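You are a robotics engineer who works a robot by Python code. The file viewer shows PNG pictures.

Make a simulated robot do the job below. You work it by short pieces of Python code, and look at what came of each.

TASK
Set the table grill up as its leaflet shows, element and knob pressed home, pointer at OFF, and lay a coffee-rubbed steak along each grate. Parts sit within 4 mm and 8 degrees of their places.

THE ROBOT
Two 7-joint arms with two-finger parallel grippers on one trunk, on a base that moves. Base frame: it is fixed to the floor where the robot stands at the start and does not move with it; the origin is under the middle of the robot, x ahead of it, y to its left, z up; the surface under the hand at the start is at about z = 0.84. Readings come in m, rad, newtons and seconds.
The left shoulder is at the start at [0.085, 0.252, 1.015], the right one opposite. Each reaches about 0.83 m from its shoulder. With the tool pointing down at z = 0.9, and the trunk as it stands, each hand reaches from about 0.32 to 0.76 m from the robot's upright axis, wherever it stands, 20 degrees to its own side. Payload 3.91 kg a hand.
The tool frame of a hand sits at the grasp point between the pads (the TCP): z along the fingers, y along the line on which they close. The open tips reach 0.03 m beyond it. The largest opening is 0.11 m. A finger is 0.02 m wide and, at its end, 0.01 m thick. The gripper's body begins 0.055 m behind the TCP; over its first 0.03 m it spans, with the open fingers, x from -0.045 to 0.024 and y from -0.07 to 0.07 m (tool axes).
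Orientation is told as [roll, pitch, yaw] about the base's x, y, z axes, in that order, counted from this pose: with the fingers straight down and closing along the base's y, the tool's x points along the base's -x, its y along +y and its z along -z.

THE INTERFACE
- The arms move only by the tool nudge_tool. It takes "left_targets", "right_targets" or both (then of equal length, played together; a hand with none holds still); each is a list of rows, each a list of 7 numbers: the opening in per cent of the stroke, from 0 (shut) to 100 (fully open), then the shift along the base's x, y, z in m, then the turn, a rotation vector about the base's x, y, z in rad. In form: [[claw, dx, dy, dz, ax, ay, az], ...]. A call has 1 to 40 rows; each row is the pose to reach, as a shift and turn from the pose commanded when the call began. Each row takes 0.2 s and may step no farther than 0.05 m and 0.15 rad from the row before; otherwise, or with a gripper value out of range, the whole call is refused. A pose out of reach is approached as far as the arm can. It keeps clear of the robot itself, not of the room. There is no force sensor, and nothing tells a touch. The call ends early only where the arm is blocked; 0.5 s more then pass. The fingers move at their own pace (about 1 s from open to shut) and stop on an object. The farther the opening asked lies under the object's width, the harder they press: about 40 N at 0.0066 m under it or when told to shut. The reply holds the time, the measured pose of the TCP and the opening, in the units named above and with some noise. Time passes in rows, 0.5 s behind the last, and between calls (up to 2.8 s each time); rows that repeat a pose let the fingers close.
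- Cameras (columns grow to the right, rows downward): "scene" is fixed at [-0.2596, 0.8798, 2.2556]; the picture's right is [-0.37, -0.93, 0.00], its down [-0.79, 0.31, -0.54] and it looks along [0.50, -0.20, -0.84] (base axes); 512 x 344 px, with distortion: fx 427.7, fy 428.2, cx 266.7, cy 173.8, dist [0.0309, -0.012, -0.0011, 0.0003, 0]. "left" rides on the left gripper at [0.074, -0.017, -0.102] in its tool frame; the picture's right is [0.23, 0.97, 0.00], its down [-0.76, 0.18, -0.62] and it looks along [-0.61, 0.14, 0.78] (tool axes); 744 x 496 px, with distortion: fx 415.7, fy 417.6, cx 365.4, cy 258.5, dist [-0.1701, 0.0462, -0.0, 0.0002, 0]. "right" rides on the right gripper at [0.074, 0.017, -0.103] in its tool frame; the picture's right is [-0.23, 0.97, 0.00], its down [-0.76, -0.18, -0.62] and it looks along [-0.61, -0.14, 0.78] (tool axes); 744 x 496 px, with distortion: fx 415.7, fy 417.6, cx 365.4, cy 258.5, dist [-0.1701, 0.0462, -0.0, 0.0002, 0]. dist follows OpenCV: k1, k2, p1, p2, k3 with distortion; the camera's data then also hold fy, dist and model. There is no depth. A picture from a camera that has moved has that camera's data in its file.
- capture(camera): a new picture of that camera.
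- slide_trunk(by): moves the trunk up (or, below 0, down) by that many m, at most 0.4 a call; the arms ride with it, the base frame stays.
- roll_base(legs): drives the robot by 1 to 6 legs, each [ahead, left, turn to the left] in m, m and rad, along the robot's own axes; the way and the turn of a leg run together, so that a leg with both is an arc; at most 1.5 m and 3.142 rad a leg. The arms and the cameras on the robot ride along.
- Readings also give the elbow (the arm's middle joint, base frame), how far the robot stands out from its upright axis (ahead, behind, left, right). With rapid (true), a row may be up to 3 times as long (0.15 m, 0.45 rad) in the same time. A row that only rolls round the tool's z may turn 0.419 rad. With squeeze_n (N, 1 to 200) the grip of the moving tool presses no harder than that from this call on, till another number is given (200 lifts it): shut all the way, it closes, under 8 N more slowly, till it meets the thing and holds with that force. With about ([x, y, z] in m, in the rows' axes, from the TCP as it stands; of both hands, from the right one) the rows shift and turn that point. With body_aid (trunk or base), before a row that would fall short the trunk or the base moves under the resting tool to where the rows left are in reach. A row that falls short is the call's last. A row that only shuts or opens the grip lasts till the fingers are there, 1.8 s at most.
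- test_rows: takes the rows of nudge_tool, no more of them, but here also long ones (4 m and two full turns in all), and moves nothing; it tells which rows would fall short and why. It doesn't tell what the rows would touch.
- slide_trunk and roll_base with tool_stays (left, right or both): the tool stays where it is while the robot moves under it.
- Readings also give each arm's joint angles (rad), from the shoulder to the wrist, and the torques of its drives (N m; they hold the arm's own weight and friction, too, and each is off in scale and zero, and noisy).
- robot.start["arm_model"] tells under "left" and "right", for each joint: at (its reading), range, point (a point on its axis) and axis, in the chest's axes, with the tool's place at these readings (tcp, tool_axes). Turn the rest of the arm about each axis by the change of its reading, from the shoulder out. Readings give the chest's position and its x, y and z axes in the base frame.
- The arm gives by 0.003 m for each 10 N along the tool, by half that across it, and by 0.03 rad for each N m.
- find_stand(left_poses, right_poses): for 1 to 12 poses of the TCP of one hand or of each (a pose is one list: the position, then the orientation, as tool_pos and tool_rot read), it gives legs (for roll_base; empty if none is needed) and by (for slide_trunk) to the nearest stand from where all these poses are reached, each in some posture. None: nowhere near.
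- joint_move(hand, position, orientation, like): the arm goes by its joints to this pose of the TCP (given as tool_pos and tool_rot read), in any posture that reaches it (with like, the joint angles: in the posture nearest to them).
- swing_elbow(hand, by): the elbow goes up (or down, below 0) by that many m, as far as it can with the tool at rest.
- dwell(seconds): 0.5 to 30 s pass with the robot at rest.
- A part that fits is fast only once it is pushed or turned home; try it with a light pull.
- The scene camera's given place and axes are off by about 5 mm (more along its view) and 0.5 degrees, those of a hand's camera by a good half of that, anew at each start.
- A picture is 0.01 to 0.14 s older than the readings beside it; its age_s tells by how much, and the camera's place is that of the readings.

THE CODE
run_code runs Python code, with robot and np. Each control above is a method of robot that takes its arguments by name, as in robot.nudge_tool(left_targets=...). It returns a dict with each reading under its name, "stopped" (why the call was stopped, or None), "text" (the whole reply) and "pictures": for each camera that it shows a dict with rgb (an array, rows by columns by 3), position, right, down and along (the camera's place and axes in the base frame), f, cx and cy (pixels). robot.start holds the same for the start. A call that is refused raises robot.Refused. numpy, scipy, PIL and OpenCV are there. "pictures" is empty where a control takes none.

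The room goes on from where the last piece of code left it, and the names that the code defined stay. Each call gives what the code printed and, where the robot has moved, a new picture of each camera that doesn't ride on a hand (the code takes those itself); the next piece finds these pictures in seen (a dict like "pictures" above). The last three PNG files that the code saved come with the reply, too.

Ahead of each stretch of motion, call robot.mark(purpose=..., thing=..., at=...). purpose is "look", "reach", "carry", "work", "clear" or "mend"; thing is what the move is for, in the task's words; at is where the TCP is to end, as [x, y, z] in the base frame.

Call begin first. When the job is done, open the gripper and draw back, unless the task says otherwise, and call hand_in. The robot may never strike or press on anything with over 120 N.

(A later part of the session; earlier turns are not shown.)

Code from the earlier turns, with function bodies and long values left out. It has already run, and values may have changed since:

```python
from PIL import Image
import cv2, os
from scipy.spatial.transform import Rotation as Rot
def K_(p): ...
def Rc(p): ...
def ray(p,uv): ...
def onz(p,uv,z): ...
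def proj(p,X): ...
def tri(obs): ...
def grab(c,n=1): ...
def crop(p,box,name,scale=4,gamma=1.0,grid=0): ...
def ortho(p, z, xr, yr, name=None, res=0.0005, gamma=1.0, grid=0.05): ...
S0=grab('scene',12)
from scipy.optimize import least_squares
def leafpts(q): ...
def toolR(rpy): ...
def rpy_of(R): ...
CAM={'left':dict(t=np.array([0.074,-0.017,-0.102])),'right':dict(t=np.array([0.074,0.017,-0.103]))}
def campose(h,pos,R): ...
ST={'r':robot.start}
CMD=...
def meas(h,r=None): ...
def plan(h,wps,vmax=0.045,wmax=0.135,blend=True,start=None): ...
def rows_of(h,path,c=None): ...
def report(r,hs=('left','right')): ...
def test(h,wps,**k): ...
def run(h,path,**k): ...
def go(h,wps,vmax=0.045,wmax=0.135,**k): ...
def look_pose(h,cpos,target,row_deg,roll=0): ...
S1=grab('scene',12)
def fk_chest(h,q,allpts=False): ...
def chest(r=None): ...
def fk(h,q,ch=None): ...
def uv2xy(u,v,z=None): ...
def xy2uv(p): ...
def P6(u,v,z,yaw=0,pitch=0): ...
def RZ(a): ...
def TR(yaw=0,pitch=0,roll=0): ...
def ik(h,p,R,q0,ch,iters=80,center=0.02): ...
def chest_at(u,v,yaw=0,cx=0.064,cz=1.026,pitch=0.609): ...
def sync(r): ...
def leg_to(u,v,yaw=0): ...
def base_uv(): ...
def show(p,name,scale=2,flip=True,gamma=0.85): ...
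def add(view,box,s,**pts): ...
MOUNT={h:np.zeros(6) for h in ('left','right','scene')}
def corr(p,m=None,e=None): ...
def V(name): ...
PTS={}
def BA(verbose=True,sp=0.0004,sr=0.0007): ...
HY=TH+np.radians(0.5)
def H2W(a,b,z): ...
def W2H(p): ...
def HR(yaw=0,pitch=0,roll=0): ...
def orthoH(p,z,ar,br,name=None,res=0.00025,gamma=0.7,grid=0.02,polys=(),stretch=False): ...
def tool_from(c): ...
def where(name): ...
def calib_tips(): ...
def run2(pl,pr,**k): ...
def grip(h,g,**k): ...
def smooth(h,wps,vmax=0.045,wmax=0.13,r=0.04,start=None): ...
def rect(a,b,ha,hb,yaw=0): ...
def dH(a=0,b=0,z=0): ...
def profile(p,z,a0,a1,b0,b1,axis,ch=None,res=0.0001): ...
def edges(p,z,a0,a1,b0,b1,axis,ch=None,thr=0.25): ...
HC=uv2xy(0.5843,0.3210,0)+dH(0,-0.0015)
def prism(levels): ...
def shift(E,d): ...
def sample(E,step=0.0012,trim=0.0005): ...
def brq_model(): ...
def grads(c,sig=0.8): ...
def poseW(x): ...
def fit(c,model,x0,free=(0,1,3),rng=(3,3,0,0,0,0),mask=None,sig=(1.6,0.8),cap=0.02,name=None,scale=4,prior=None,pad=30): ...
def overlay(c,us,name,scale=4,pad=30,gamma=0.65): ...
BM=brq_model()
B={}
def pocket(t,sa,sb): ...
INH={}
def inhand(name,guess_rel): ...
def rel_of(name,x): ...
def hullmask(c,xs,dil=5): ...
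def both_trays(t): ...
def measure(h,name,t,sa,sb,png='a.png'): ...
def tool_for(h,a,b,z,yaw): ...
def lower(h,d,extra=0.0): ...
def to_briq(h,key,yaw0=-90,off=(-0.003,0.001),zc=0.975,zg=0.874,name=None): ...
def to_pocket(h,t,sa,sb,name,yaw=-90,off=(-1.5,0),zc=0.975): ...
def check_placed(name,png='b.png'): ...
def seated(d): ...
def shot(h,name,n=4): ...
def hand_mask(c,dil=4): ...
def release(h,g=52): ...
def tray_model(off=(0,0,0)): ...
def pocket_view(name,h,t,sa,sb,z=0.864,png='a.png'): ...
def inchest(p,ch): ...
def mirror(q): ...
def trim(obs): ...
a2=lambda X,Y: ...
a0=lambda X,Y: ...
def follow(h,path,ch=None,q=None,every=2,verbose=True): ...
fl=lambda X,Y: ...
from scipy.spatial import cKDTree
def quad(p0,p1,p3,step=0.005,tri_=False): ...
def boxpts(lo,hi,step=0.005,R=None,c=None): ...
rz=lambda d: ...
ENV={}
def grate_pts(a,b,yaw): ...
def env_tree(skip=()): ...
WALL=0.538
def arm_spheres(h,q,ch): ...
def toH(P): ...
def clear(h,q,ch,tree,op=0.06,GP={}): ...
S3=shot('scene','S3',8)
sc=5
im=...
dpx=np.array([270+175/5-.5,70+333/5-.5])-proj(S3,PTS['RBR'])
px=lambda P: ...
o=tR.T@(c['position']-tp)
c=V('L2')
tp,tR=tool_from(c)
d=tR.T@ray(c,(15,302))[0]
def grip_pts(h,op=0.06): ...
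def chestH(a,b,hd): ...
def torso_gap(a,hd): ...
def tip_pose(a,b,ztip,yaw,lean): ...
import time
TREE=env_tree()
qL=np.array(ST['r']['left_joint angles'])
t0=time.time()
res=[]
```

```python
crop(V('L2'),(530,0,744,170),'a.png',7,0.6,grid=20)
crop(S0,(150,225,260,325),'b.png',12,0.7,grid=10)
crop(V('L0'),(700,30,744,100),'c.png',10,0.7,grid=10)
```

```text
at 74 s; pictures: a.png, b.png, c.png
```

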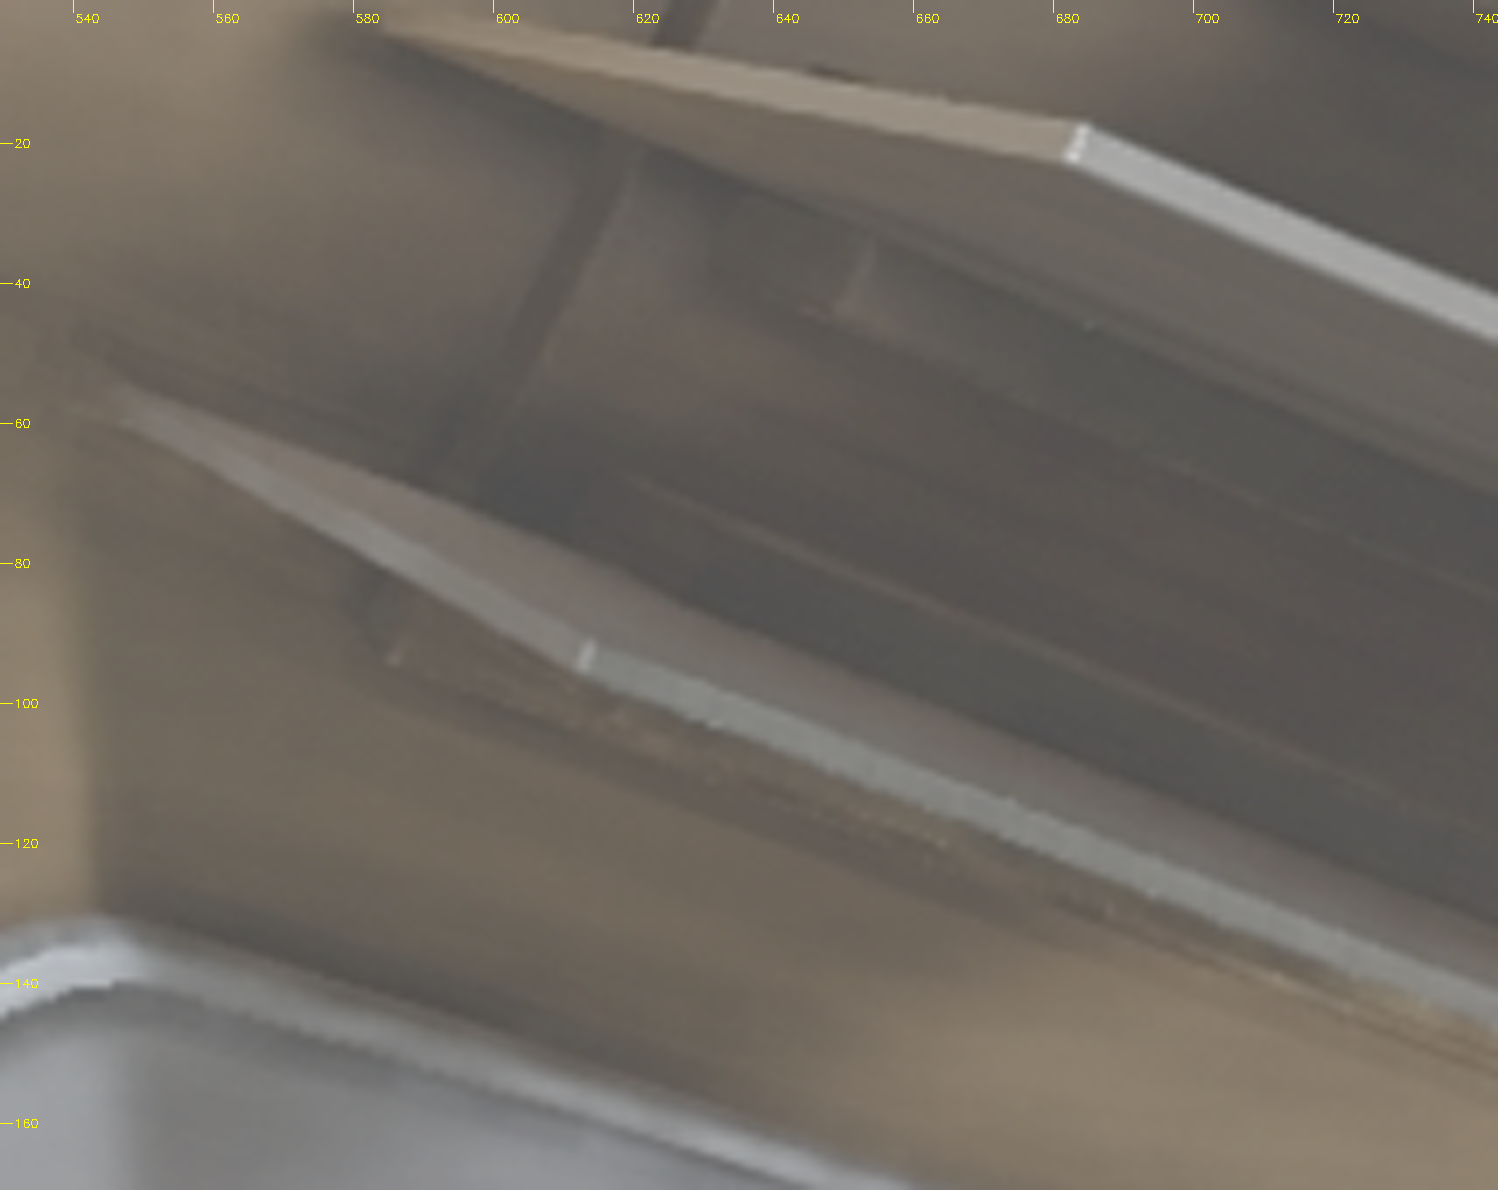

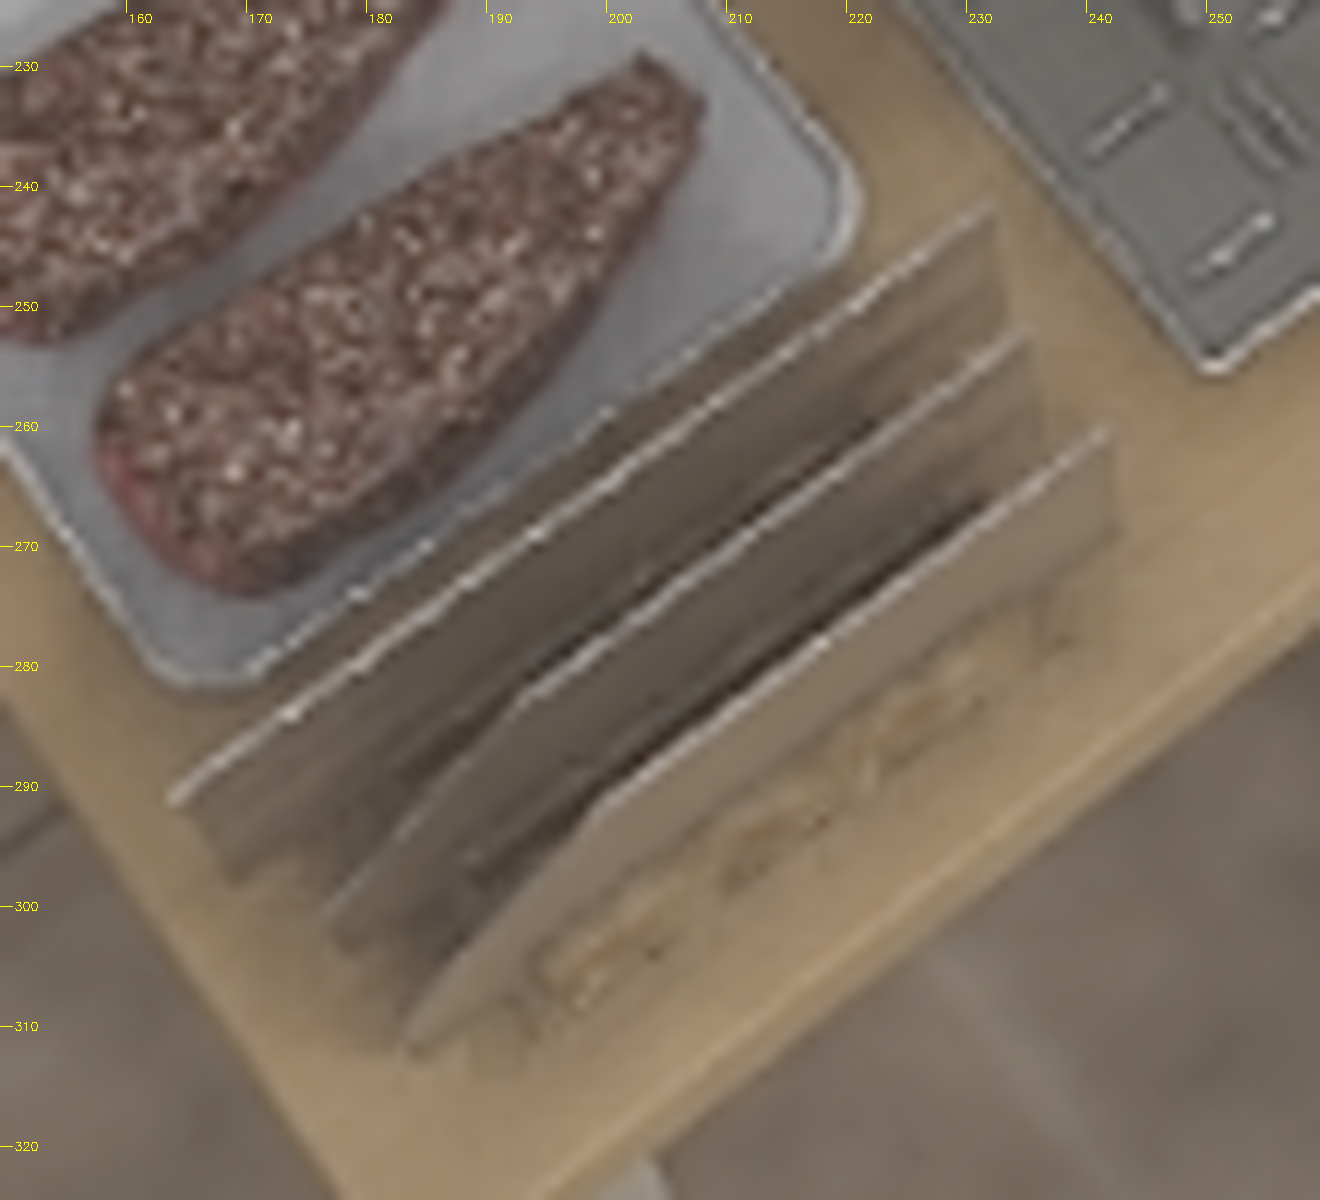

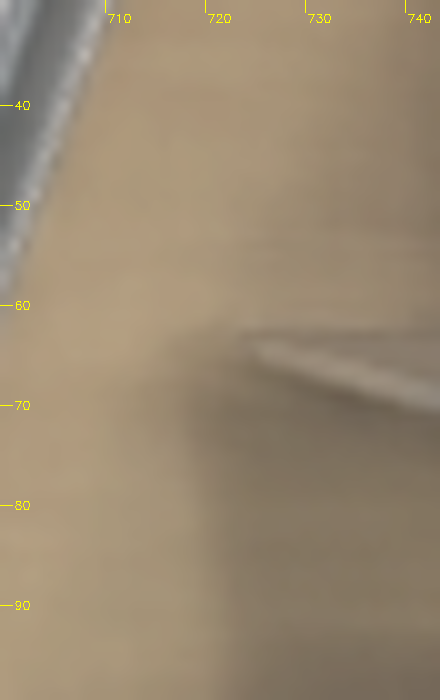

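```python
def fit_scene():
    obs=[(PTS['RBR'],np.array([270+175/5-.5,70+333/5-.5])),(PTS['RBL'],np.array([110+692/5-.5,30+723/5-.5])),(PTS['LBL'],np.array([1297/6-.5,130+372/6-.5])),
         (H2W(-0.136,0.1475,0.840),np.array([110+912/5-.5,30+1022/5-.5])),(H2W(0.377,0.276,0.845),np.array([1102/6-.5,130+202/6-.5]))]
    # shaft top and briquettes from the rectified picture S1 (z=0.8517, raw camera)
    for P,(X,Y) in ((PTS['Esh'],(1398,423)),(H2W(0.0746,-0.4933,0.860),(1373,540)),(H2W(0.469,-0.307,0.860),(1164,100))):
        obs.append((P,proj(S1,H2W(0.56-Y*0.0009,0.72-X*0.0009,0.8517))))
    def f(m): 
        c=corr(S1,m); return np.r_[np.concatenate([(proj(c,P)-uv)/0.5 for P,uv in obs]),m/np.array([.005,.005,.01,.009,.009,.009])]
    s=least_squares(f,np.zeros(6),x_scale=1e-3,loss='soft_l1'); print(s.x,np.round(s.fun[:-6]*.5,1)); MOUNT['scene']=s.x
fit_scene()
sb=lambda X,Y:(150+X/12-.5,225+Y/12-.5); la=lambda X,Y:(530+X/7-.5,Y/7-.5)
for nm,o in dict(backTR=[(V('S0'),sb(992,205)),(V('L2'),la(586,656))],midTR=[(V('S0'),sb(1028,337)),(V('L2'),la(1076,143))],backBR=[(V('L0'),(725.5,64.3)),(V('L2'),la(125,415))]).items():
    X,e=tri(o); print(nm,np.round(W2H(X),4),e)
for nm,XY in dict(backTL=(168,802),midCh=(520,705),frontCh=(598,817),frontTR=(1108,430)).items(): print(nm,np.round(W2H(onz(V('S0'),sb(*XY),0.925)),4))
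print('wall',[np.round(W2H(p),3) for p in onz(V('S2'),[(545/6,130+1012/6),(825/6,130+822/6)],0.0)])
print('table corners',[np.round(W2H(p),3) for p in onz(V('S2'),[(517/6,130+358/6),(1117/6,130+1222/6)],0.84)])
```

```text
[-0.0053  0.0065 -0.0269  0.002   0.0054  0.0035] [-0.8 -0.2 -3.1  1.8  0.3 -0.1 -0.1  2.2  0.5 -0.1  2.4 -2.1 -0.9 -0.   0.4 -0.1]
backTR [-0.0506  0.3474  0.9344] [0.0018, 0.0018]
midTR [-0.0875  0.363   0.9319] [0.0018, 0.0018]
backBR [-0.0446  0.3521  0.8452] [0.0002, 0.0002]
backTL [-0.046   0.6149  0.925 ]
midCh [-0.0835  0.5286  0.925 ]
frontCh [-0.1217  0.5295  0.925 ]
frontTR [-0.1224  0.3603  0.925 ]
wall [array([0.527, 0.928, 0.   ]), array([0.522, 0.65 , 0.   ])]
table corners [array([0.515, 0.633, 0.84 ]), array([-0.175,  0.631,  0.84 ])]
at 74 s; pictures: none, as the robot has not moved
```

```python
robot.mark(purpose='reach',thing='briquette',at=(CMD['left']['p']+[0,0,0.06]).tolist())
r=robot.slide_trunk(by=0.06); sync(r); print(r['text'])
x,y,hd=r['robot x, y, heading']; c,C=chest(); print('chest in robot frame',RZ(-hd)@(c-[x,y,0]),np.arcsin(-C[2,0]))
```

```text
t: 75.5
left_tool_pos: [0.5874, 0.9294, 1.0548]
left_tool_rot: [0.009, -0.529, -0.658]
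left_gripper_width: 0.0656
left_joint angles: [2.334, 0.82, -1.127, 0.946, 1.712, -1.71, -0.749]
left_joint torques: [17.04, -2.0, 6.19, 1.76, 0.44, 0.4, -0.15]
left_elbow: [0.2536, 0.8972, 1.0756]
right_tool_pos: [0.8818, 0.3066, 1.0111]
right_tool_rot: [0.001, -0.736, 0.522]
right_gripper_width: 0.0619
right_joint angles: [2.332, 0.681, -1.435, 1.234, -1.785, 1.141, -2.768]
right_joint torques: [20.77, 0.1, 8.26, 0.45, -0.27, -0.87, -0.15]
right_elbow: [0.5587, 0.035, 1.0687]
right hand out of reach, approached as far as the arm can: row 1
trunk travel left (down, up): [-0.283, 0.232]
robot x, y, heading: [0.0853, 0.3434, 0.308]
stands out: [0.782, 0.318, 0.565, 0.509]
chest position: [0.1491, 0.3654, 1.0356]
chest axes: [[0.7857, 0.2484, -0.5666], [-0.3015, 0.9535, 0.0], [0.5402, 0.1708, 0.824]]
chest in robot frame [0.0675 0.0016 1.0356] 0.6023737242965864
at 76 s; pictures: scene
```

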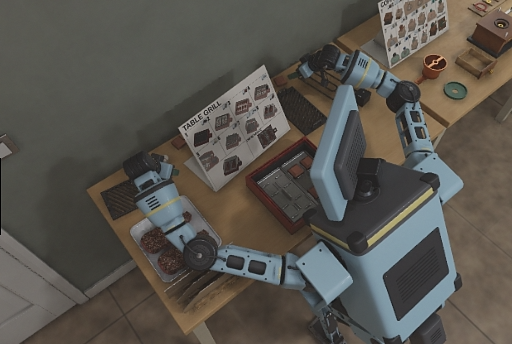

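```python
for h in ('left','right'): print(h,tool_from(corr(shot(h,'tmp',1)))[0])
r=robot.slide_trunk(by=0.05,tool_stays='both'); sync(r); print(r['text'])
x,y,hd=r['robot x, y, heading']; c,C=chest(); print('chest in robot frame',RZ(-hd)@(c-[x,y,0]),np.arcsin(-C[2,0]))
```

```text
left [0.5862 0.9308 1.0577]
right [0.8827 0.3061 1.0123]
t: 77.1
left_tool_pos: [0.5873, 0.9296, 1.0546]
left_tool_rot: [0.009, -0.529, -0.658]
left_gripper_width: 0.0656
left_joint angles: [2.199, 0.852, -1.136, 1.0, 1.719, -1.628, -0.761]
left_joint torques: [17.66, -1.49, 6.84, 1.83, 0.39, 0.29, -0.07]
left_elbow: [0.2395, 0.9029, 1.0956]
right_tool_pos: [0.8818, 0.3065, 1.0107]
right_tool_rot: [0.001, -0.734, 0.522]
right_gripper_width: 0.0619
right_joint angles: [2.224, 0.688, -1.468, 1.243, -1.815, 1.058, -2.751]
right_joint torques: [21.37, 0.29, 8.43, 0.6, -0.27, -0.78, -0.17]
right_elbow: [0.5506, 0.0296, 1.0964]
trunk travel left (down, up): [-0.333, 0.182]
robot x, y, heading: [0.0853, 0.3434, 0.308]
stands out: [0.782, 0.311, 0.569, 0.509]
chest position: [0.1432, 0.364, 1.0767]
chest axes: [[0.8089, 0.2558, -0.5294], [-0.3015, 0.9535, 0.0], [0.5048, 0.1596, 0.8484]]
chest in robot frame [0.0614 0.0021 1.0767] 0.5578931725229928
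at 77 s; pictures: scene
```

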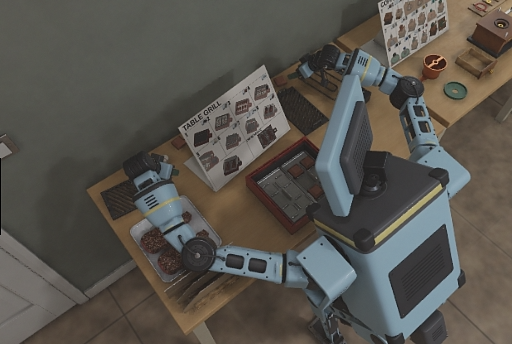

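```python
CHP=dict(x=0.0614,z=1.0767,p=0.558)
def chestH(a,b,hd):
    Rb=RZ(HY+np.radians(hd)); return H2W(a,b,0)+Rb@np.array([CHP['x'],0.002,CHP['z']]), Rb@Rot.from_euler('y',CHP['p']).as_matrix()
ENV['shields']=boxpts((-0.125,0.345,0.84),(-0.04,0.62,0.936),0.01); TREE=env_tree()
TORSO=boxpts((-0.15,-0.165,-0.26),(0.11,0.165,0.135),0.02)
def torso_clear(ch):
    P=toH(TORSO@ch[1].T+ch[0]); d=TREE[0].query(P)[0].min()
    lo=np.array([-0.172,-2,0.80]); hi=np.array([0.52,0.62,0.84]); dt=np.linalg.norm(np.maximum(np.maximum(lo-P,P-hi),0),axis=1).min()
    return round(d*1000),round(dt*1000)
qL=np.array(ST['r']['left_joint angles']); qR=np.array(ST['r']['right_joint angles'])
def ev(h,p,R,ch,q0,tree=None,op=0.06,iters=25):
    q,err,m,pts=ik(h,p,R,q0,ch,iters=iters); cl=clear(h,q,ch,tree or TREE,op)
    return q,'%s e%d m%.2f q3 %.1f A%s B%s F%s S%d'%('OK' if err<0.002 else 'XX',err*1000,m,q[3],cl['arm'],cl['body'],cl['fing'],cl['self'])
for a,b,hd in ((-0.35,0.25,-40),(-0.35,0.33,-40),(-0.36,0.30,-50),(-0.335,0.28,-30)):
    ch=chestH(a,b,hd); print('stand',a,b,hd,'torso',torso_clear(ch))
    for nm,(pa,pb,z,yaw,lean) in dict(B5=(.4708,.2336,.845,-84,26),B6=(.4723,.1534,.845,-92,28),B6b=(.4723,.1534,.845,-83,28),B6up=(.4723,.1534,.875,-90,28),far=(.058,.031,.865,-90,28),near=(-.058,.031,.865,-90,28),nearup=(-.058,.031,.935,-90,28),knob=(.432,.326,.847,-80,25)).items():
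        p,R=tip_pose(pa,pb,z,yaw,lean); print('  ',nm,ev('left',p,R,ch,qL)[1])
```

```text
stand -0.35 0.25 -40 torso (51, 34)
   B5 OK e0 m0.66 q3 1.0 A(28, 'wall') B(12, 'wall') F(22, 'wall') S379
   B6 OK e0 m0.62 q3 0.7 A(13, 'wall') B(8, 'wall') F(18, 'wall') S354
   B6b OK e0 m0.70 q3 0.9 A(20, 'leaflet') B(11, 'wall') F(20, 'wall') S358
   B6up OK e0 m0.59 q3 0.8 A(13, 'leaflet') B(11, 'wall') F(20, 'wall') S352
   far OK e0 m0.22 q3 2.3 A(45, 'shields') B(17, 'housing') F(6, 'tabs') S122
   near OK e0 m0.04 q3 2.5 A(39, 'leaflet') B(17, 'housing') F(6, 'tabs') S49
   nearup OK e0 m0.07 q3 2.4 A(45, 'shields') B(87, 'housing') F(25, 'housing') S17
   knob OK e0 m0.72 q3 1.3 A(45, 'shields') B(42, 'grateL') F(11, 'knob') S402
stand -0.35 0.33 -40 torso (35, 34)
   B5 OK e0 m0.67 q3 0.9 A(27, 'wall') B(12, 'wall') F(22, 'wall') S355
   B6 OK e0 m0.30 q3 0.3 A(10, 'leaflet') B(8, 'wall') F(18, 'wall') S313
   B6b OK e0 m0.61 q3 0.6 A(19, 'leaflet') B(11, 'wall') F(20, 'wall') S328
   B6up OK e0 m0.42 q3 0.5 A(7, 'leaflet') B(11, 'wall') F(20, 'wall') S315
   far OK e0 m0.47 q3 2.0 A(45, 'shields') B(17, 'housing') F(6, 'tabs') S154
   near OK e0 m0.32 q3 2.2 A(45, 'shields') B(17, 'housing') F(6, 'tabs') S92
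   nearup OK e0 m0.35 q3 2.2 A(45, 'shields') B(87, 'housing') F(25, 'housing') S67
   knob OK e0 m0.72 q3 1.3 A(45, 'shields') B(42, 'grateL') F(11, 'knob') S383
stand -0.36 0.3 -50 torso (44, 30)
   B5 OK e0 m0.71 q3 1.1 A(27, 'wall') B(12, 'wall') F(22, 'wall') S402
   B6 OK e0 m0.65 q3 0.8 A(12, 'wall') B(8, 'wall') F(18, 'wall') S381
   B6b OK e0 m0.74 q3 1.0 A(25, 'leaflet') B(11, 'wall') F(20, 'wall') S384
   B6up OK e0 m0.62 q3 0.9 A(15, 'wall') B(11, 'wall') F(20, 'wall') S380
   far OK e0 m0.22 q3 2.3 A(45, 'shields') B(17, 'housing') F(6, 'tabs') S136
   near OK e0 m0.06 q3 2.4 A(31, 'leaflet') B(17, 'housing') F(6, 'tabs') S68
   nearup OK e0 m0.09 q3 2.4 A(45, 'shields') B(87, 'housing') F(25, 'housing') S39
   knob OK e0 m0.81 q3 1.4 A(45, 'shields') B(42, 'grateL') F(11, 'knob') S419
stand -0.335 0.28 -30 torso (33, 38)
   B5 OK e0 m0.65 q3 0.8 A(28, 'wall') B(12, 'wall') F(22, 'wall') S328
   B6 XX e7 m0.30 q3 0.3 A(4, 'leaflet') B(15, 'wall') F(26, 'wall') S289
   B6b OK e0 m0.48 q3 0.5 A(10, 'leaflet') B(11, 'wall') F(20, 'wall') S298
   B6up XX e2 m0.17 q3 0.2 A(-12, 'leaflet') B(13, 'wall') F(22, 'wall') S276
   far OK e0 m0.45 q3 2.1 A(46, 'shields') B(17, 'housing') F(6, 'tabs') S139
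   near OK e0 m0.28 q3 2.2 A(46, 'shields') B(17, 'housing') F(6, 'tabs') S61
   nearup OK e0 m0.31 q3 2.2 A(46, 'shields') B(87, 'housing') F(25, 'housing') S32
   knob OK e0 m0.68 q3 1.2 A(46, 'shields') B(42, 'grateL') F(11, 'knob') S361
at 77 s; pictures: none, as the robot has not moved
```

```python
def onwall(p,a,br,zr,res=0.0005):
    Bs=np.arange(br[1],br[0],-res); Zs=np.arange(zr[1],zr[0],-res); Bg,Zg=np.meshgrid(Bs,Zs)
    P=HC+np.c_[np.full(Bg.size,a),Bg.ravel(),Zg.ravel()]@RZ(HY).T; uv=proj(p,P).astype(np.float32)
    return Bs,Zs,cv2.remap(p['rgb'],uv[:,0].reshape(Bg.shape),uv[:,1].reshape(Bg.shape),cv2.INTER_LINEAR)
shot('left','L7',8); shot('right','R9',8)
ims=[]
for n in ('L6','L7','R8','R9'):
    Bs,Zs,im=onwall(V(n),0.535,(-0.35,0.35),(0.82,1.02)); f=im.astype(float).mean(2); ims.append(np.clip((f-45)/(125-45),0,1)*255)
Image.fromarray(np.vstack(ims).astype(np.uint8)).save('a.png')
from scipy.ndimage import gaussian_filter1d
for a in (0.525,0.535,0.545):
    for z in (0.87,0.90):
        s=''
        for n in ('L6','R8','R9'):
            Bs,Zs,im=onwall(V(n),a,(-0.17,-0.03),(z-0.008,z+0.008)); y=np.log(im.astype(float).mean((0,2))+1); d=gaussian_filter1d(y,8,order=1); s+=' %s %.1f'%(n,1000*Bs[np.argmax(d)])
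        print(a,z,s)
```

```text
0.525 0.87  L6 -73.5 R8 -117.5 R9 -117.5
0.525 0.9  L6 -75.0 R8 -119.0 R9 -119.0
0.535 0.87  L6 -90.0 R8 -111.5 R9 -111.0
0.535 0.9  L6 -93.0 R8 -113.0 R9 -113.0
0.545 0.87  L6 -106.5 R8 -105.0 R9 -105.0
0.545 0.9  L6 -109.0 R8 -106.5 R9 -107.0
at 77 s; pictures: a.png
```

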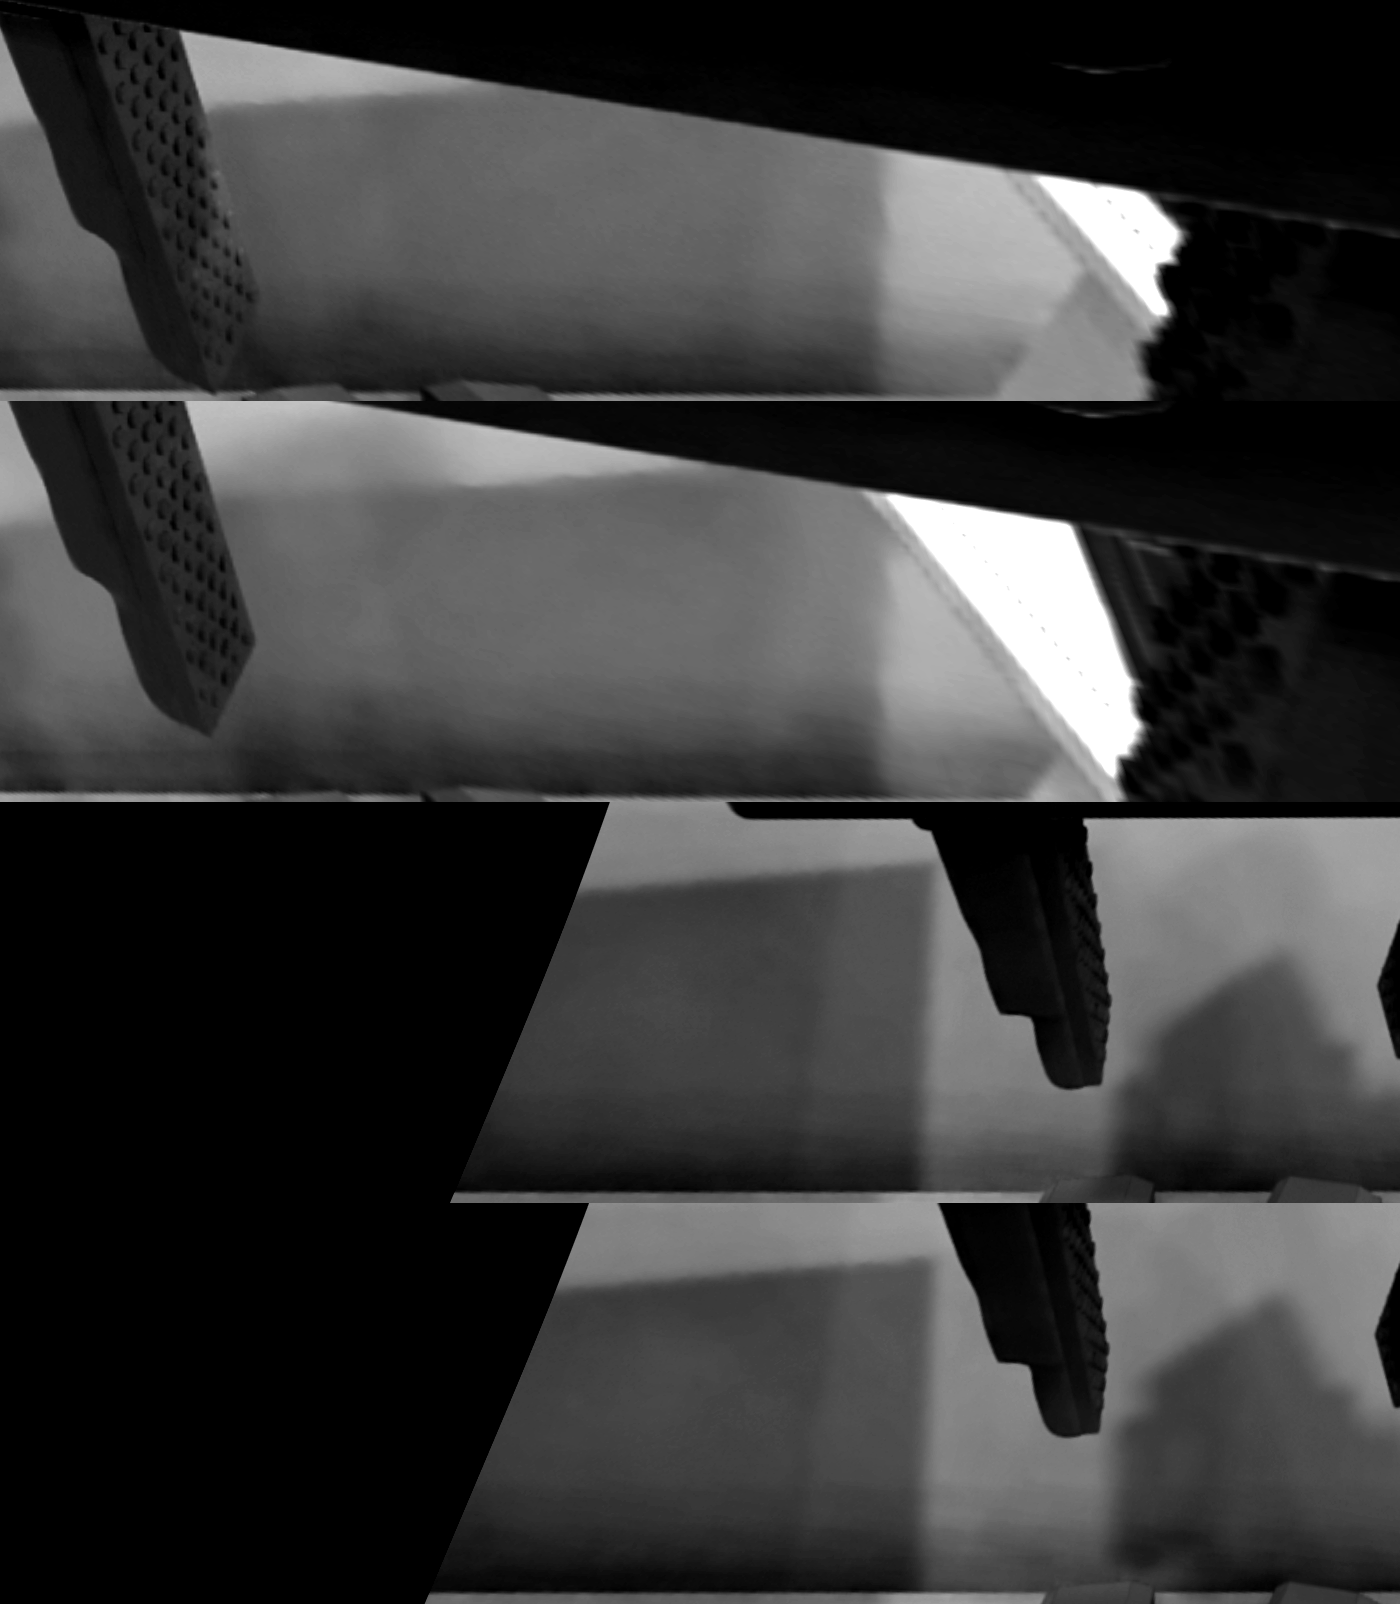

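```python
WALL=0.543
def baseH():
    x,y,h=ST['r']['robot x, y, heading']; p=W2H([x,y,0]); return np.array([p[0],p[1],np.degrees(h-HY)])
def legH(a,b,hd,frm=None):
    f=baseH() if frm is None else frm; d=rz(-f[2])[:2,:2]@(np.array([a,b])-f[:2]); th=np.radians(hd-f[2])
    if abs(th)>1e-4: d=np.linalg.solve(np.array([[np.sin(th),-(1-np.cos(th))],[1-np.cos(th),np.sin(th)]])/th,d)
    return [float(d[0]),float(d[1]),float(th)]
def sim_leg(leg,stay=(),n=6,tree=None):
    f=baseH(); qs={h:np.array(ST['r'][h+'_joint angles']) for h in ('left','right')}
    for s in np.linspace(0,1,n+1)[1:]:
        th=leg[2]*s; d=np.array(leg[:2])*s
        if abs(th)>1e-4: d=np.array([[np.sin(th),-(1-np.cos(th))],[1-np.cos(th),np.sin(th)]])/th@d
        p=f[:2]+rz(f[2])[:2,:2]@d; hd=f[2]+np.degrees(th); ch=chestH(p[0],p[1],hd); print('base',np.round(p,3),round(hd),'torso',torso_clear(ch))
        for h in qs:
            if h in stay: qs[h],txt=ev(h,CMD[h]['p'],CMD[h]['R'],ch,qs[h],tree); print('    ',h,txt)
            else: print('    ',h,np.round(W2H(fk(h,qs[h],ch)[0]),3),clear(h,qs[h],ch,tree or TREE))
leg=legH(-0.355,0.32,-46); print(leg); sim_leg(leg,stay=('left',))
```

```text
[-0.09272547174539353, 0.33358684010952583, -0.7966921905584122]
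base [-0.411  0.042] -8 torso (142, 147)
     left OK e0 m0.43 q3 1.2 A(85, 'shields') B(131, 'leaflet') F(95, 'leaflet') S352
     right [ 0.293 -0.334  1.009] {'arm': (186, 'table'), 'body': (144, 'grateR'), 'fing': (111, 'element'), 'self': 291}
base [-0.415  0.1  ] -16 torso (140, 134)
     left OK e0 m0.47 q3 1.5 A(81, 'shields') B(131, 'leaflet') F(95, 'leaflet') S349
     right [ 0.233 -0.367  1.009] {'arm': (186, 'table'), 'body': (145, 'element'), 'fing': (111, 'element'), 'self': 291}
base [-0.411  0.157] -23 torso (139, 116)
     left OK e0 m0.49 q3 1.6 A(79, 'shields') B(131, 'leaflet') F(95, 'leaflet') S341
     right [ 0.169 -0.391  1.009] {'arm': (204, 'element'), 'body': (142, 'element'), 'fing': (91, 'element'), 'self': 291}
base [-0.4    0.214] -31 torso (103, 93)
     left OK e0 m0.51 q3 1.8 A(66, 'shields') B(131, 'leaflet') F(95, 'leaflet') S330
     right [ 0.103 -0.406  1.009] {'arm': (224, 'table'), 'body': (168, 'element'), 'fing': (89, 'element'), 'self': 291}
base [-0.381  0.268] -38 torso (67, 64)
     left OK e0 m0.52 q3 2.0 A(50, 'shields') B(131, 'leaflet') F(95, 'leaflet') S314
     right [ 0.035 -0.413  1.009] {'arm': (224, 'table'), 'body': (173, 'table'), 'fing': (127, 'element'), 'self': 291}
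base [-0.355  0.32 ] -46 torso (36, 30)
     left OK e0 m0.36 q3 2.2 A(45, 'shields') B(131, 'leaflet') F(95, 'leaflet') S287
     right [-0.033 -0.41   1.009] {'arm': (225, 'housing'), 'body': (173, 'table'), 'fing': (172, 'element'), 'self': 291}
at 77 s; pictures: none, as the robot has not moved
```

```python
robot.mark(purpose='reach',thing='briquette',at=CMD['left']['p'].tolist())
r=robot.roll_base(legs=[leg],tool_stays='left'); sync(r); print(r['text']); print(baseH())
c=shot('left','L8',4); where('L8')
for k in ('B5','B6'):
    x=fit(V('L8'),BM,B[k][:4],rng=(6,6,0,3,0,0)); print(k,x,fit.score)
show(c,'a.png',flip=True,gamma=0.7)
```

```text
t: 84.8
left_tool_pos: [0.5853, 0.9346, 1.0542]
left_tool_rot: [0.015, -0.529, -0.662]
left_gripper_width: 0.0656
left_joint angles: [2.107, 1.834, -1.037, 2.159, 1.758, -1.475, 0.199]
left_joint torques: [2.52, 0.61, 7.0, -1.14, 0.02, 0.49, -0.17]
left_elbow: [0.3065, 1.1846, 1.0853]
right_tool_pos: [0.5569, 0.0867, 1.01]
right_tool_rot: [0.001, -0.736, -0.271]
right_gripper_width: 0.0619
right_joint angles: [2.218, 0.688, -1.47, 1.243, -1.817, 1.054, -2.751]
right_joint torques: [21.59, -0.49, 8.69, 0.72, -0.32, -0.9, -0.13]
right_elbow: [0.1319, 0.1256, 1.098]
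trunk travel left (down, up): [-0.332, 0.182]
robot x, y, heading: [0.0249, 0.6792, -0.484]
stands out: [0.782, 0.31, 0.647, 0.51]
chest position: [0.0769, 0.6522, 1.08]
chest axes: [[0.7515, -0.3963, -0.5274], [0.4665, 0.8845, 0.0001], [0.4664, -0.2462, 0.8496]]
[ -0.3535   0.3239 -45.7312]
L8 tool(cam) H [ 257.7  394.3 1058.2] rpy [  0.81 -30.24 -55.97] minus reading [-0.7  0.7  4. ] minus cmd [-0.7  0.7  4. ]
B5 [470.4416 232.2798 842.       6.1251   0.       0.    ] 0.8275623182800704
B6 [471.9    151.7817 842.      -7.0916   0.       0.    ] 0.8864601119765022
at 85 s; pictures: scene, a.png
```

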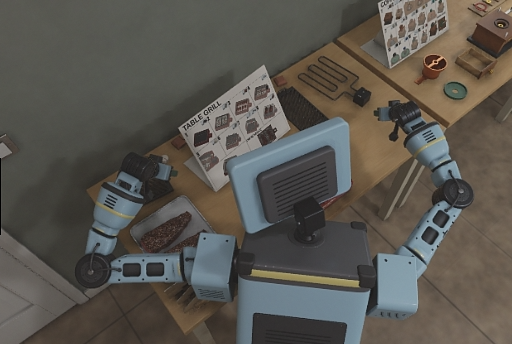

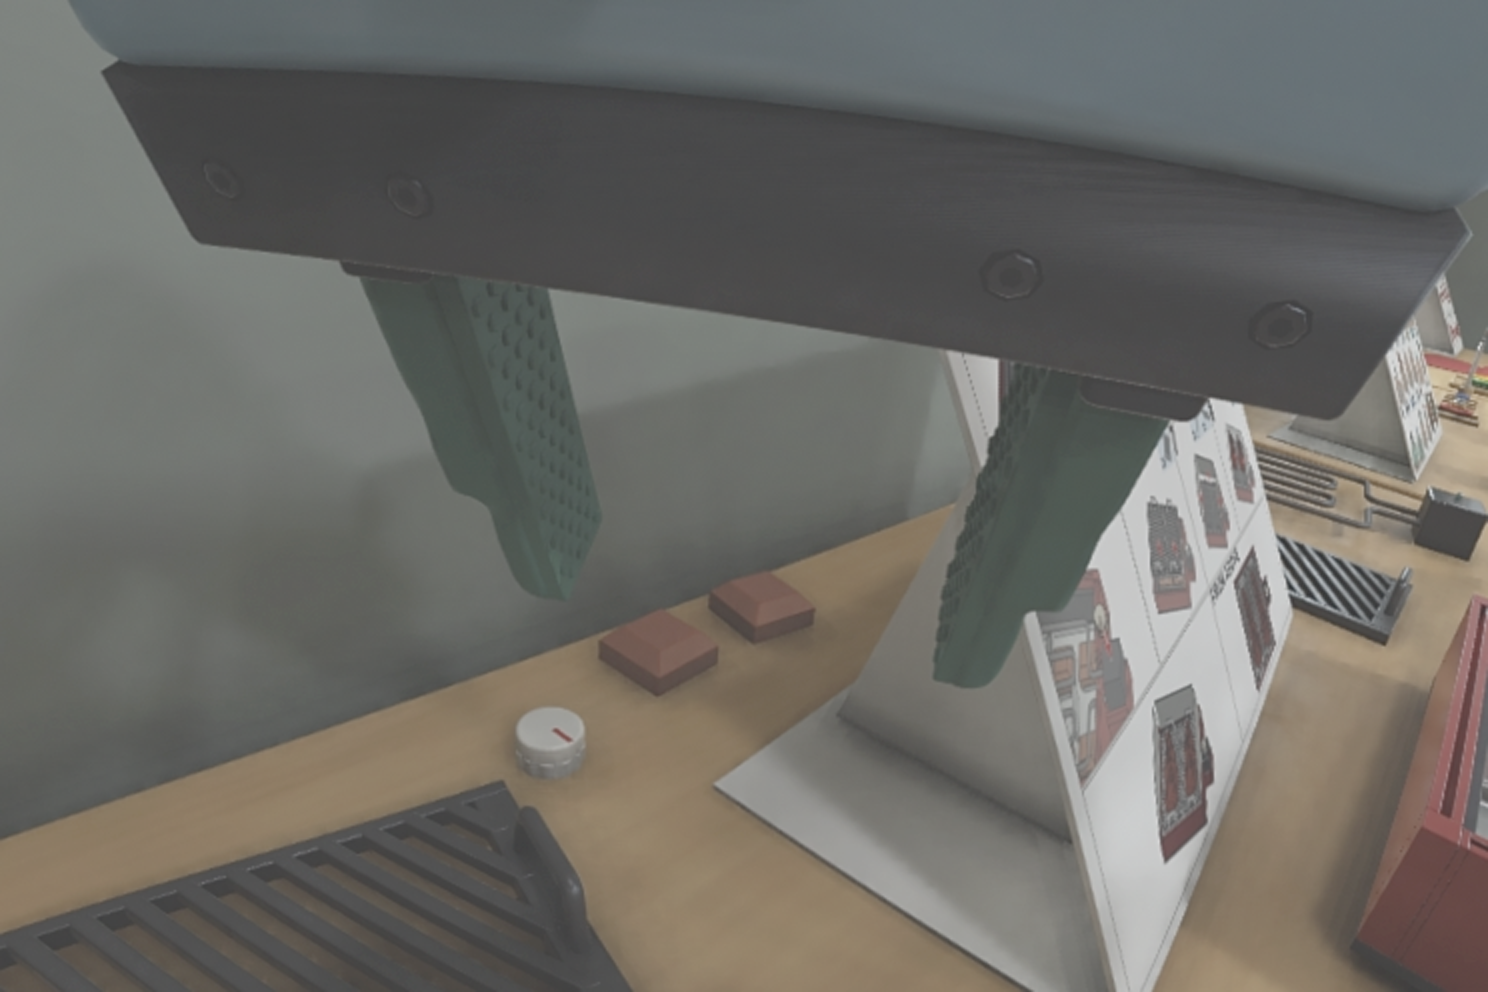

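```python
def check_path(h,path,op=0.06,tree=None,ch=None,q=None,every=3,verbose=True):
    ch=ch or chest(); q=np.array(ST['r'][h+'_joint angles']) if q is None else q; worst={}
    for i,(p,R,g) in enumerate(path):
        q,err,m,pts=ik(h,p,R,q,ch,iters=22); cl=clear(h,q,ch,tree or TREE,op)
        for k,v in list(cl.items())+[('m',round(m,2)),('err',-round(err*1000,1))]:
            vv=v[0] if isinstance(v,tuple) else v
            if k not in worst or vv<worst[k][0]: worst[k]=(vv,v,i)
        if verbose and (i%every==0 or i==len(path)-1): print(i,np.round(W2H(p),3),np.round(q,1),cl)
    print('worst',{k:v[1:] for k,v in worst.items()}); return q
def TP(a,b,z,yaw,lean,g,v=None):
    p,R=tip_pose(a,b,z,yaw,lean); return (p,R,g) if v is None else (p,R,g,v)
x=B['B5']; a5,b5=0.4703,0.2325-0.004-0.001
way=[TP(0.43,0.35,0.95,-80,26,56),TP(a5,b5+0.008,0.89,-84,26,56,0.035),TP(a5,b5,0.8445,-84,26,56,0.016)]
pl=smooth('left',way,r=0.03); q=check_path('left',pl)
st=dict(p=pl[-1][0],R=pl[-1][1],g=0)
back=[TP(a5,b5+0.005,0.90,-84,26,0,0.03),TP(0.43,0.34,0.945,-84,26,0),TP(0.20,0.335,0.945,-88,26,0),TP(0.058,0.15,0.95,-90,26,0),TP(0.058,0.027,0.945,-90,26,0),TP(0.058,0.027,0.876,-90,26,0,0.025)]
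pb=smooth('left',back,r=0.04,start=st); q=check_path('left',pb,op=0.046,q=q)
print(robot.test_rows(left_targets=rows_of('left',pl+pb))['text'])
```

```text
0 [0.299 0.386 1.037] [ 2.   1.8 -1.1  2.   1.8 -1.4  0. ] {'arm': (49, 'shields'), 'body': (105, 'leaflet'), 'fing': (82, 'leaflet'), 'self': 327}
3 [0.418 0.362 0.984] [ 2.   1.4 -1.1  1.4  1.8 -1.5 -0.6] {'arm': (49, 'shields'), 'body': (68, 'wall'), 'fing': (77, 'grateL'), 'self': 399}
6 [0.457 0.281 0.938] [ 2.   1.2 -1.2  1.1  1.7 -1.4 -0.7] {'arm': (44, 'wall'), 'body': (29, 'wall'), 'fing': (38, 'wall'), 'self': 387}
9 [0.469 0.243 0.891] [ 1.9  1.  -1.2  1.   1.7 -1.3 -0.8] {'arm': (32, 'wall'), 'body': (18, 'wall'), 'fing': (27, 'wall'), 'self': 379}
10 [0.469 0.241 0.876] [ 1.9  1.  -1.2  1.   1.7 -1.3 -0.8] {'arm': (32, 'wall'), 'body': (18, 'wall'), 'fing': (27, 'wall'), 'self': 379}
worst {'arm': ((32, 'wall'), 8), 'body': ((18, 'wall'), 8), 'fing': ((27, 'wall'), 8), 'self': (327, 0), 'm': (np.float64(0.51), 0), 'err': (np.float64(-0.0), 0)}
0 [0.469 0.243 0.905] [ 1.9  1.  -1.2  1.   1.7 -1.4 -0.8] {'arm': (32, 'wall'), 'body': (18, 'wall'), 'fing': (34, 'wall'), 'self': 378}
3 [0.439 0.325 0.964] [ 2.   1.3 -1.2  1.2  1.7 -1.5 -0.7] {'arm': (49, 'shields'), 'body': (48, 'wall'), 'fing': (64, 'wall'), 'self': 397}
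6 [0.33  0.351 0.976] [ 1.9  1.6 -1.1  1.8  1.8 -1.4 -0.5] {'arm': (49, 'shields'), 'body': (65, 'leaflet'), 'fing': (70, 'grateL'), 'self': 354}
9 [0.203 0.34  0.976] [ 1.9  1.8 -1.1  2.3  1.9 -1.3 -0.3] {'arm': (49, 'shields'), 'body': (71, 'leaflet'), 'fing': (59, 'leaflet'), 'self': 240}
12 [0.12  0.244 0.979] [ 1.9  1.4 -1.   2.4  1.7 -1.4  0.3] {'arm': (49, 'shields'), 'body': (102, 'leaflet'), 'fing': (82, 'leaflet'), 'self': 148}
15 [0.058 0.134 0.98 ] [ 2.   1.  -1.2  2.4  1.5 -1.5  0.6] {'arm': (49, 'shields'), 'body': (108, 'housing'), 'fing': (33, 'housing'), 'self': 94}
18 [0.058 0.041 0.955] [ 2.1  0.7 -1.3  2.1  1.4 -1.4  0.6] {'arm': (49, 'shields'), 'body': (78, 'housing'), 'fing': (25, 'housing'), 'self': 144}
20 [0.058 0.04  0.907] [ 2.   0.7 -1.4  2.1  1.3 -1.3  0.6] {'arm': (49, 'shields'), 'body': (30, 'housing'), 'fing': (16, 'tabs'), 'self': 153}
worst {'arm': ((32, 'wall'), 0), 'body': ((18, 'wall'), 0), 'fing': ((16, 'tabs'), 20), 'self': (94, 14), 'm': (np.float64(0.06), 13), 'err': (np.float64(-0.0), 0)}
every row is in reach
at 85 s; pictures: scene
```

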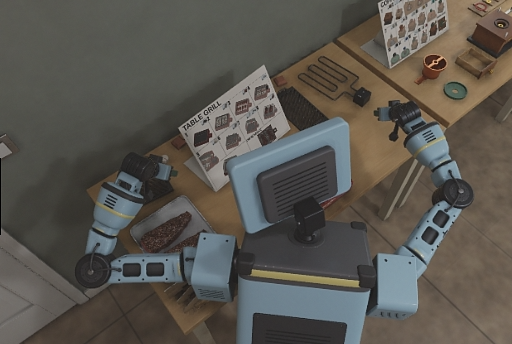

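```python
robot.mark(purpose='reach',thing='briquette',at=pl[-1][0].tolist())
r=run('left',pl); print(r['left_elbow'],r['chest position'])
shot('left','LB5',4); tp,tR=where('LB5')
x=fit(V('LB5'),BM,B['B5'][:4],free=(0,1,2,3),rng=(4,4,2,0,0,0),name='a.png',pad=90,scale=3); rel=rel_of('LB5',x); print(np.round(x,1),round(fit.score,2),'in tool',np.round(rel[0]*1000,1))
print('low tip corner above briquette bottom',(tp+tR@[0.0095,0,0.03])[2]*1000-x[2])
```

```text
left pos [0.8329 0.8533 0.8763] rpy [-0.001 -0.454 -1.147] w 0.0615 err mm [ 0.1 -0.8  0.7] deg [-0.03  0.04  0.26]
   q [ 1.892  1.044 -1.208  0.981  1.7   -1.307 -0.784] tau [15.33  3.5   7.2   1.96  0.37  0.39 -0.12]
[0.5059, 1.0212, 1.0301] [0.0783, 0.6525, 1.0774]
LB5 tool(cam) H [470.  240.3 879.4] rpy [ -0.   -25.91 -83.89] minus reading [1.2 0.5 3.1] minus cmd [ 1.  -0.3  3.7]
[471.6 232.3 842.6   6.3   0.    0. ] 0.69 in tool [ 8.7  0.8 36.6]
low tip corner above briquette bottom 5.59222712875237
at 87 s; pictures: scene, a.png
```

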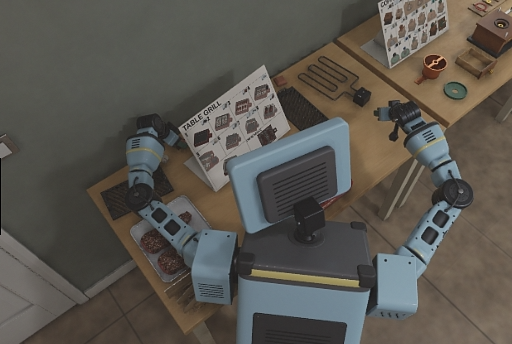

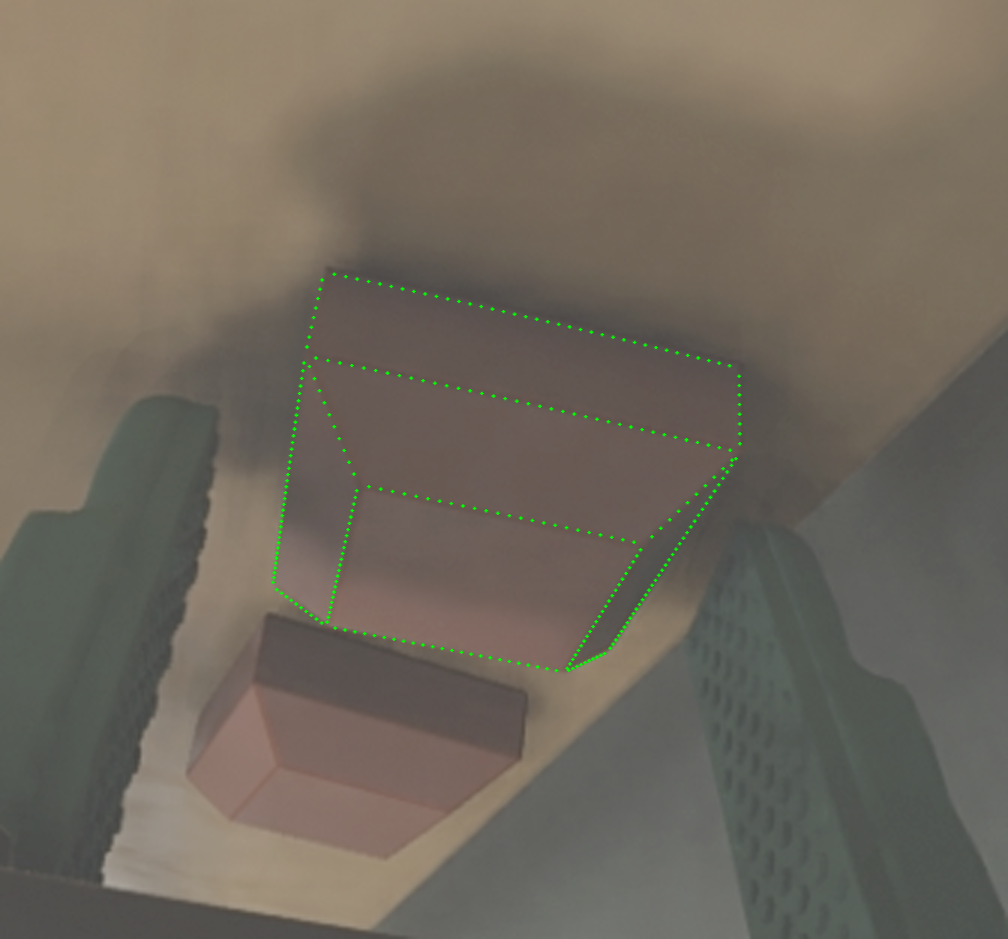

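```python
B['B6']=fit(V('LB5'),BM,np.r_[B['B6'][:2],842.6,-7],rng=(4,4,0,0,0,0)); print(B['B6'])
INH['left']=(rel[0]*[1,0,1],HR(-90,-26).T@RZ(HY))
def hold_pose(h,a,b,z,R): return H2W(a/1000,b/1000,z/1000)-R@INH[h][0]
pk=pocket('L',1,-1); Rp=HR(-90,-26); hp=hold_pose('left',pk[0]-0.5,pk[1]-0.5,870.5,Rp)
robot.mark(purpose='carry',thing='briquette',at=(hp-[0,0,0.011]).tolist())
r=grip('left',0)
back=[TP(a5,b5+0.005,0.90,-84,26,0,0.03),TP(0.43,0.34,0.945,-84,26,0),TP(0.20,0.33,0.945,-88,26,0),TP(0.105,0.14,0.95,-90,26,0),(hp+[0,0,0.072],Rp,0),(hp+[0,0,0.01],None,0,0.03),(hp,None,0,0.01)]
pb=smooth('left',back,r=0.035); check_path('left',pb,op=0.046,verbose=False)
r=run('left',pb)
d=measure('left','Lp5','L',1,-1,'b.png'); print(pocket_view('Lp5','left','L',1,-1))
```

```text
[473.3831 152.8982 842.6     -7.1146   0.       0.    ]
left pos [0.8317 0.8537 0.8771] rpy [ 0.001 -0.454 -1.148] w 0.0448 err mm [-1.1 -0.4  1.5] deg [ 0.01 -0.05  0.25]
   q [ 1.888  1.047 -1.206  0.991  1.698 -1.306 -0.778] tau [15.25  3.42  7.22  2.    0.33  0.26 -0.14]
worst {'arm': ((32, 'wall'), 0), 'body': ((18, 'wall'), 0), 'fing': ((17, 'tabs'), 20), 'self': (129, 15), 'm': (np.float64(0.17), 11), 'err': (np.float64(-0.0), 0)}
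left pos [0.5031 0.5345 0.9084] rpy [ 0.    -0.452 -1.255] w 0.0448 err mm [-0.7 -0.5  1.2] deg [0.1  0.03 0.09]
   q [ 1.943  0.703 -1.335  2.11   1.251 -1.37   0.618] tau [14.8  -0.24  8.77  1.24 -0.12  0.37 -0.1 ]
briq [ 57.3  35.1 875.5  -1.2   1.8   1.1] s0.85 tray [  0.3  61.7 866.3   0.1] s0.71 
 to go (a,b,z,yaw) [  0.9  -4.3 -13.2   1.3] inhand [11.6 -0.5 33.9]
[ 57.2389  35.2181 875.5668  -1.2247   1.8568   1.2434]
at 93 s; pictures: scene, b.png, a.png
```

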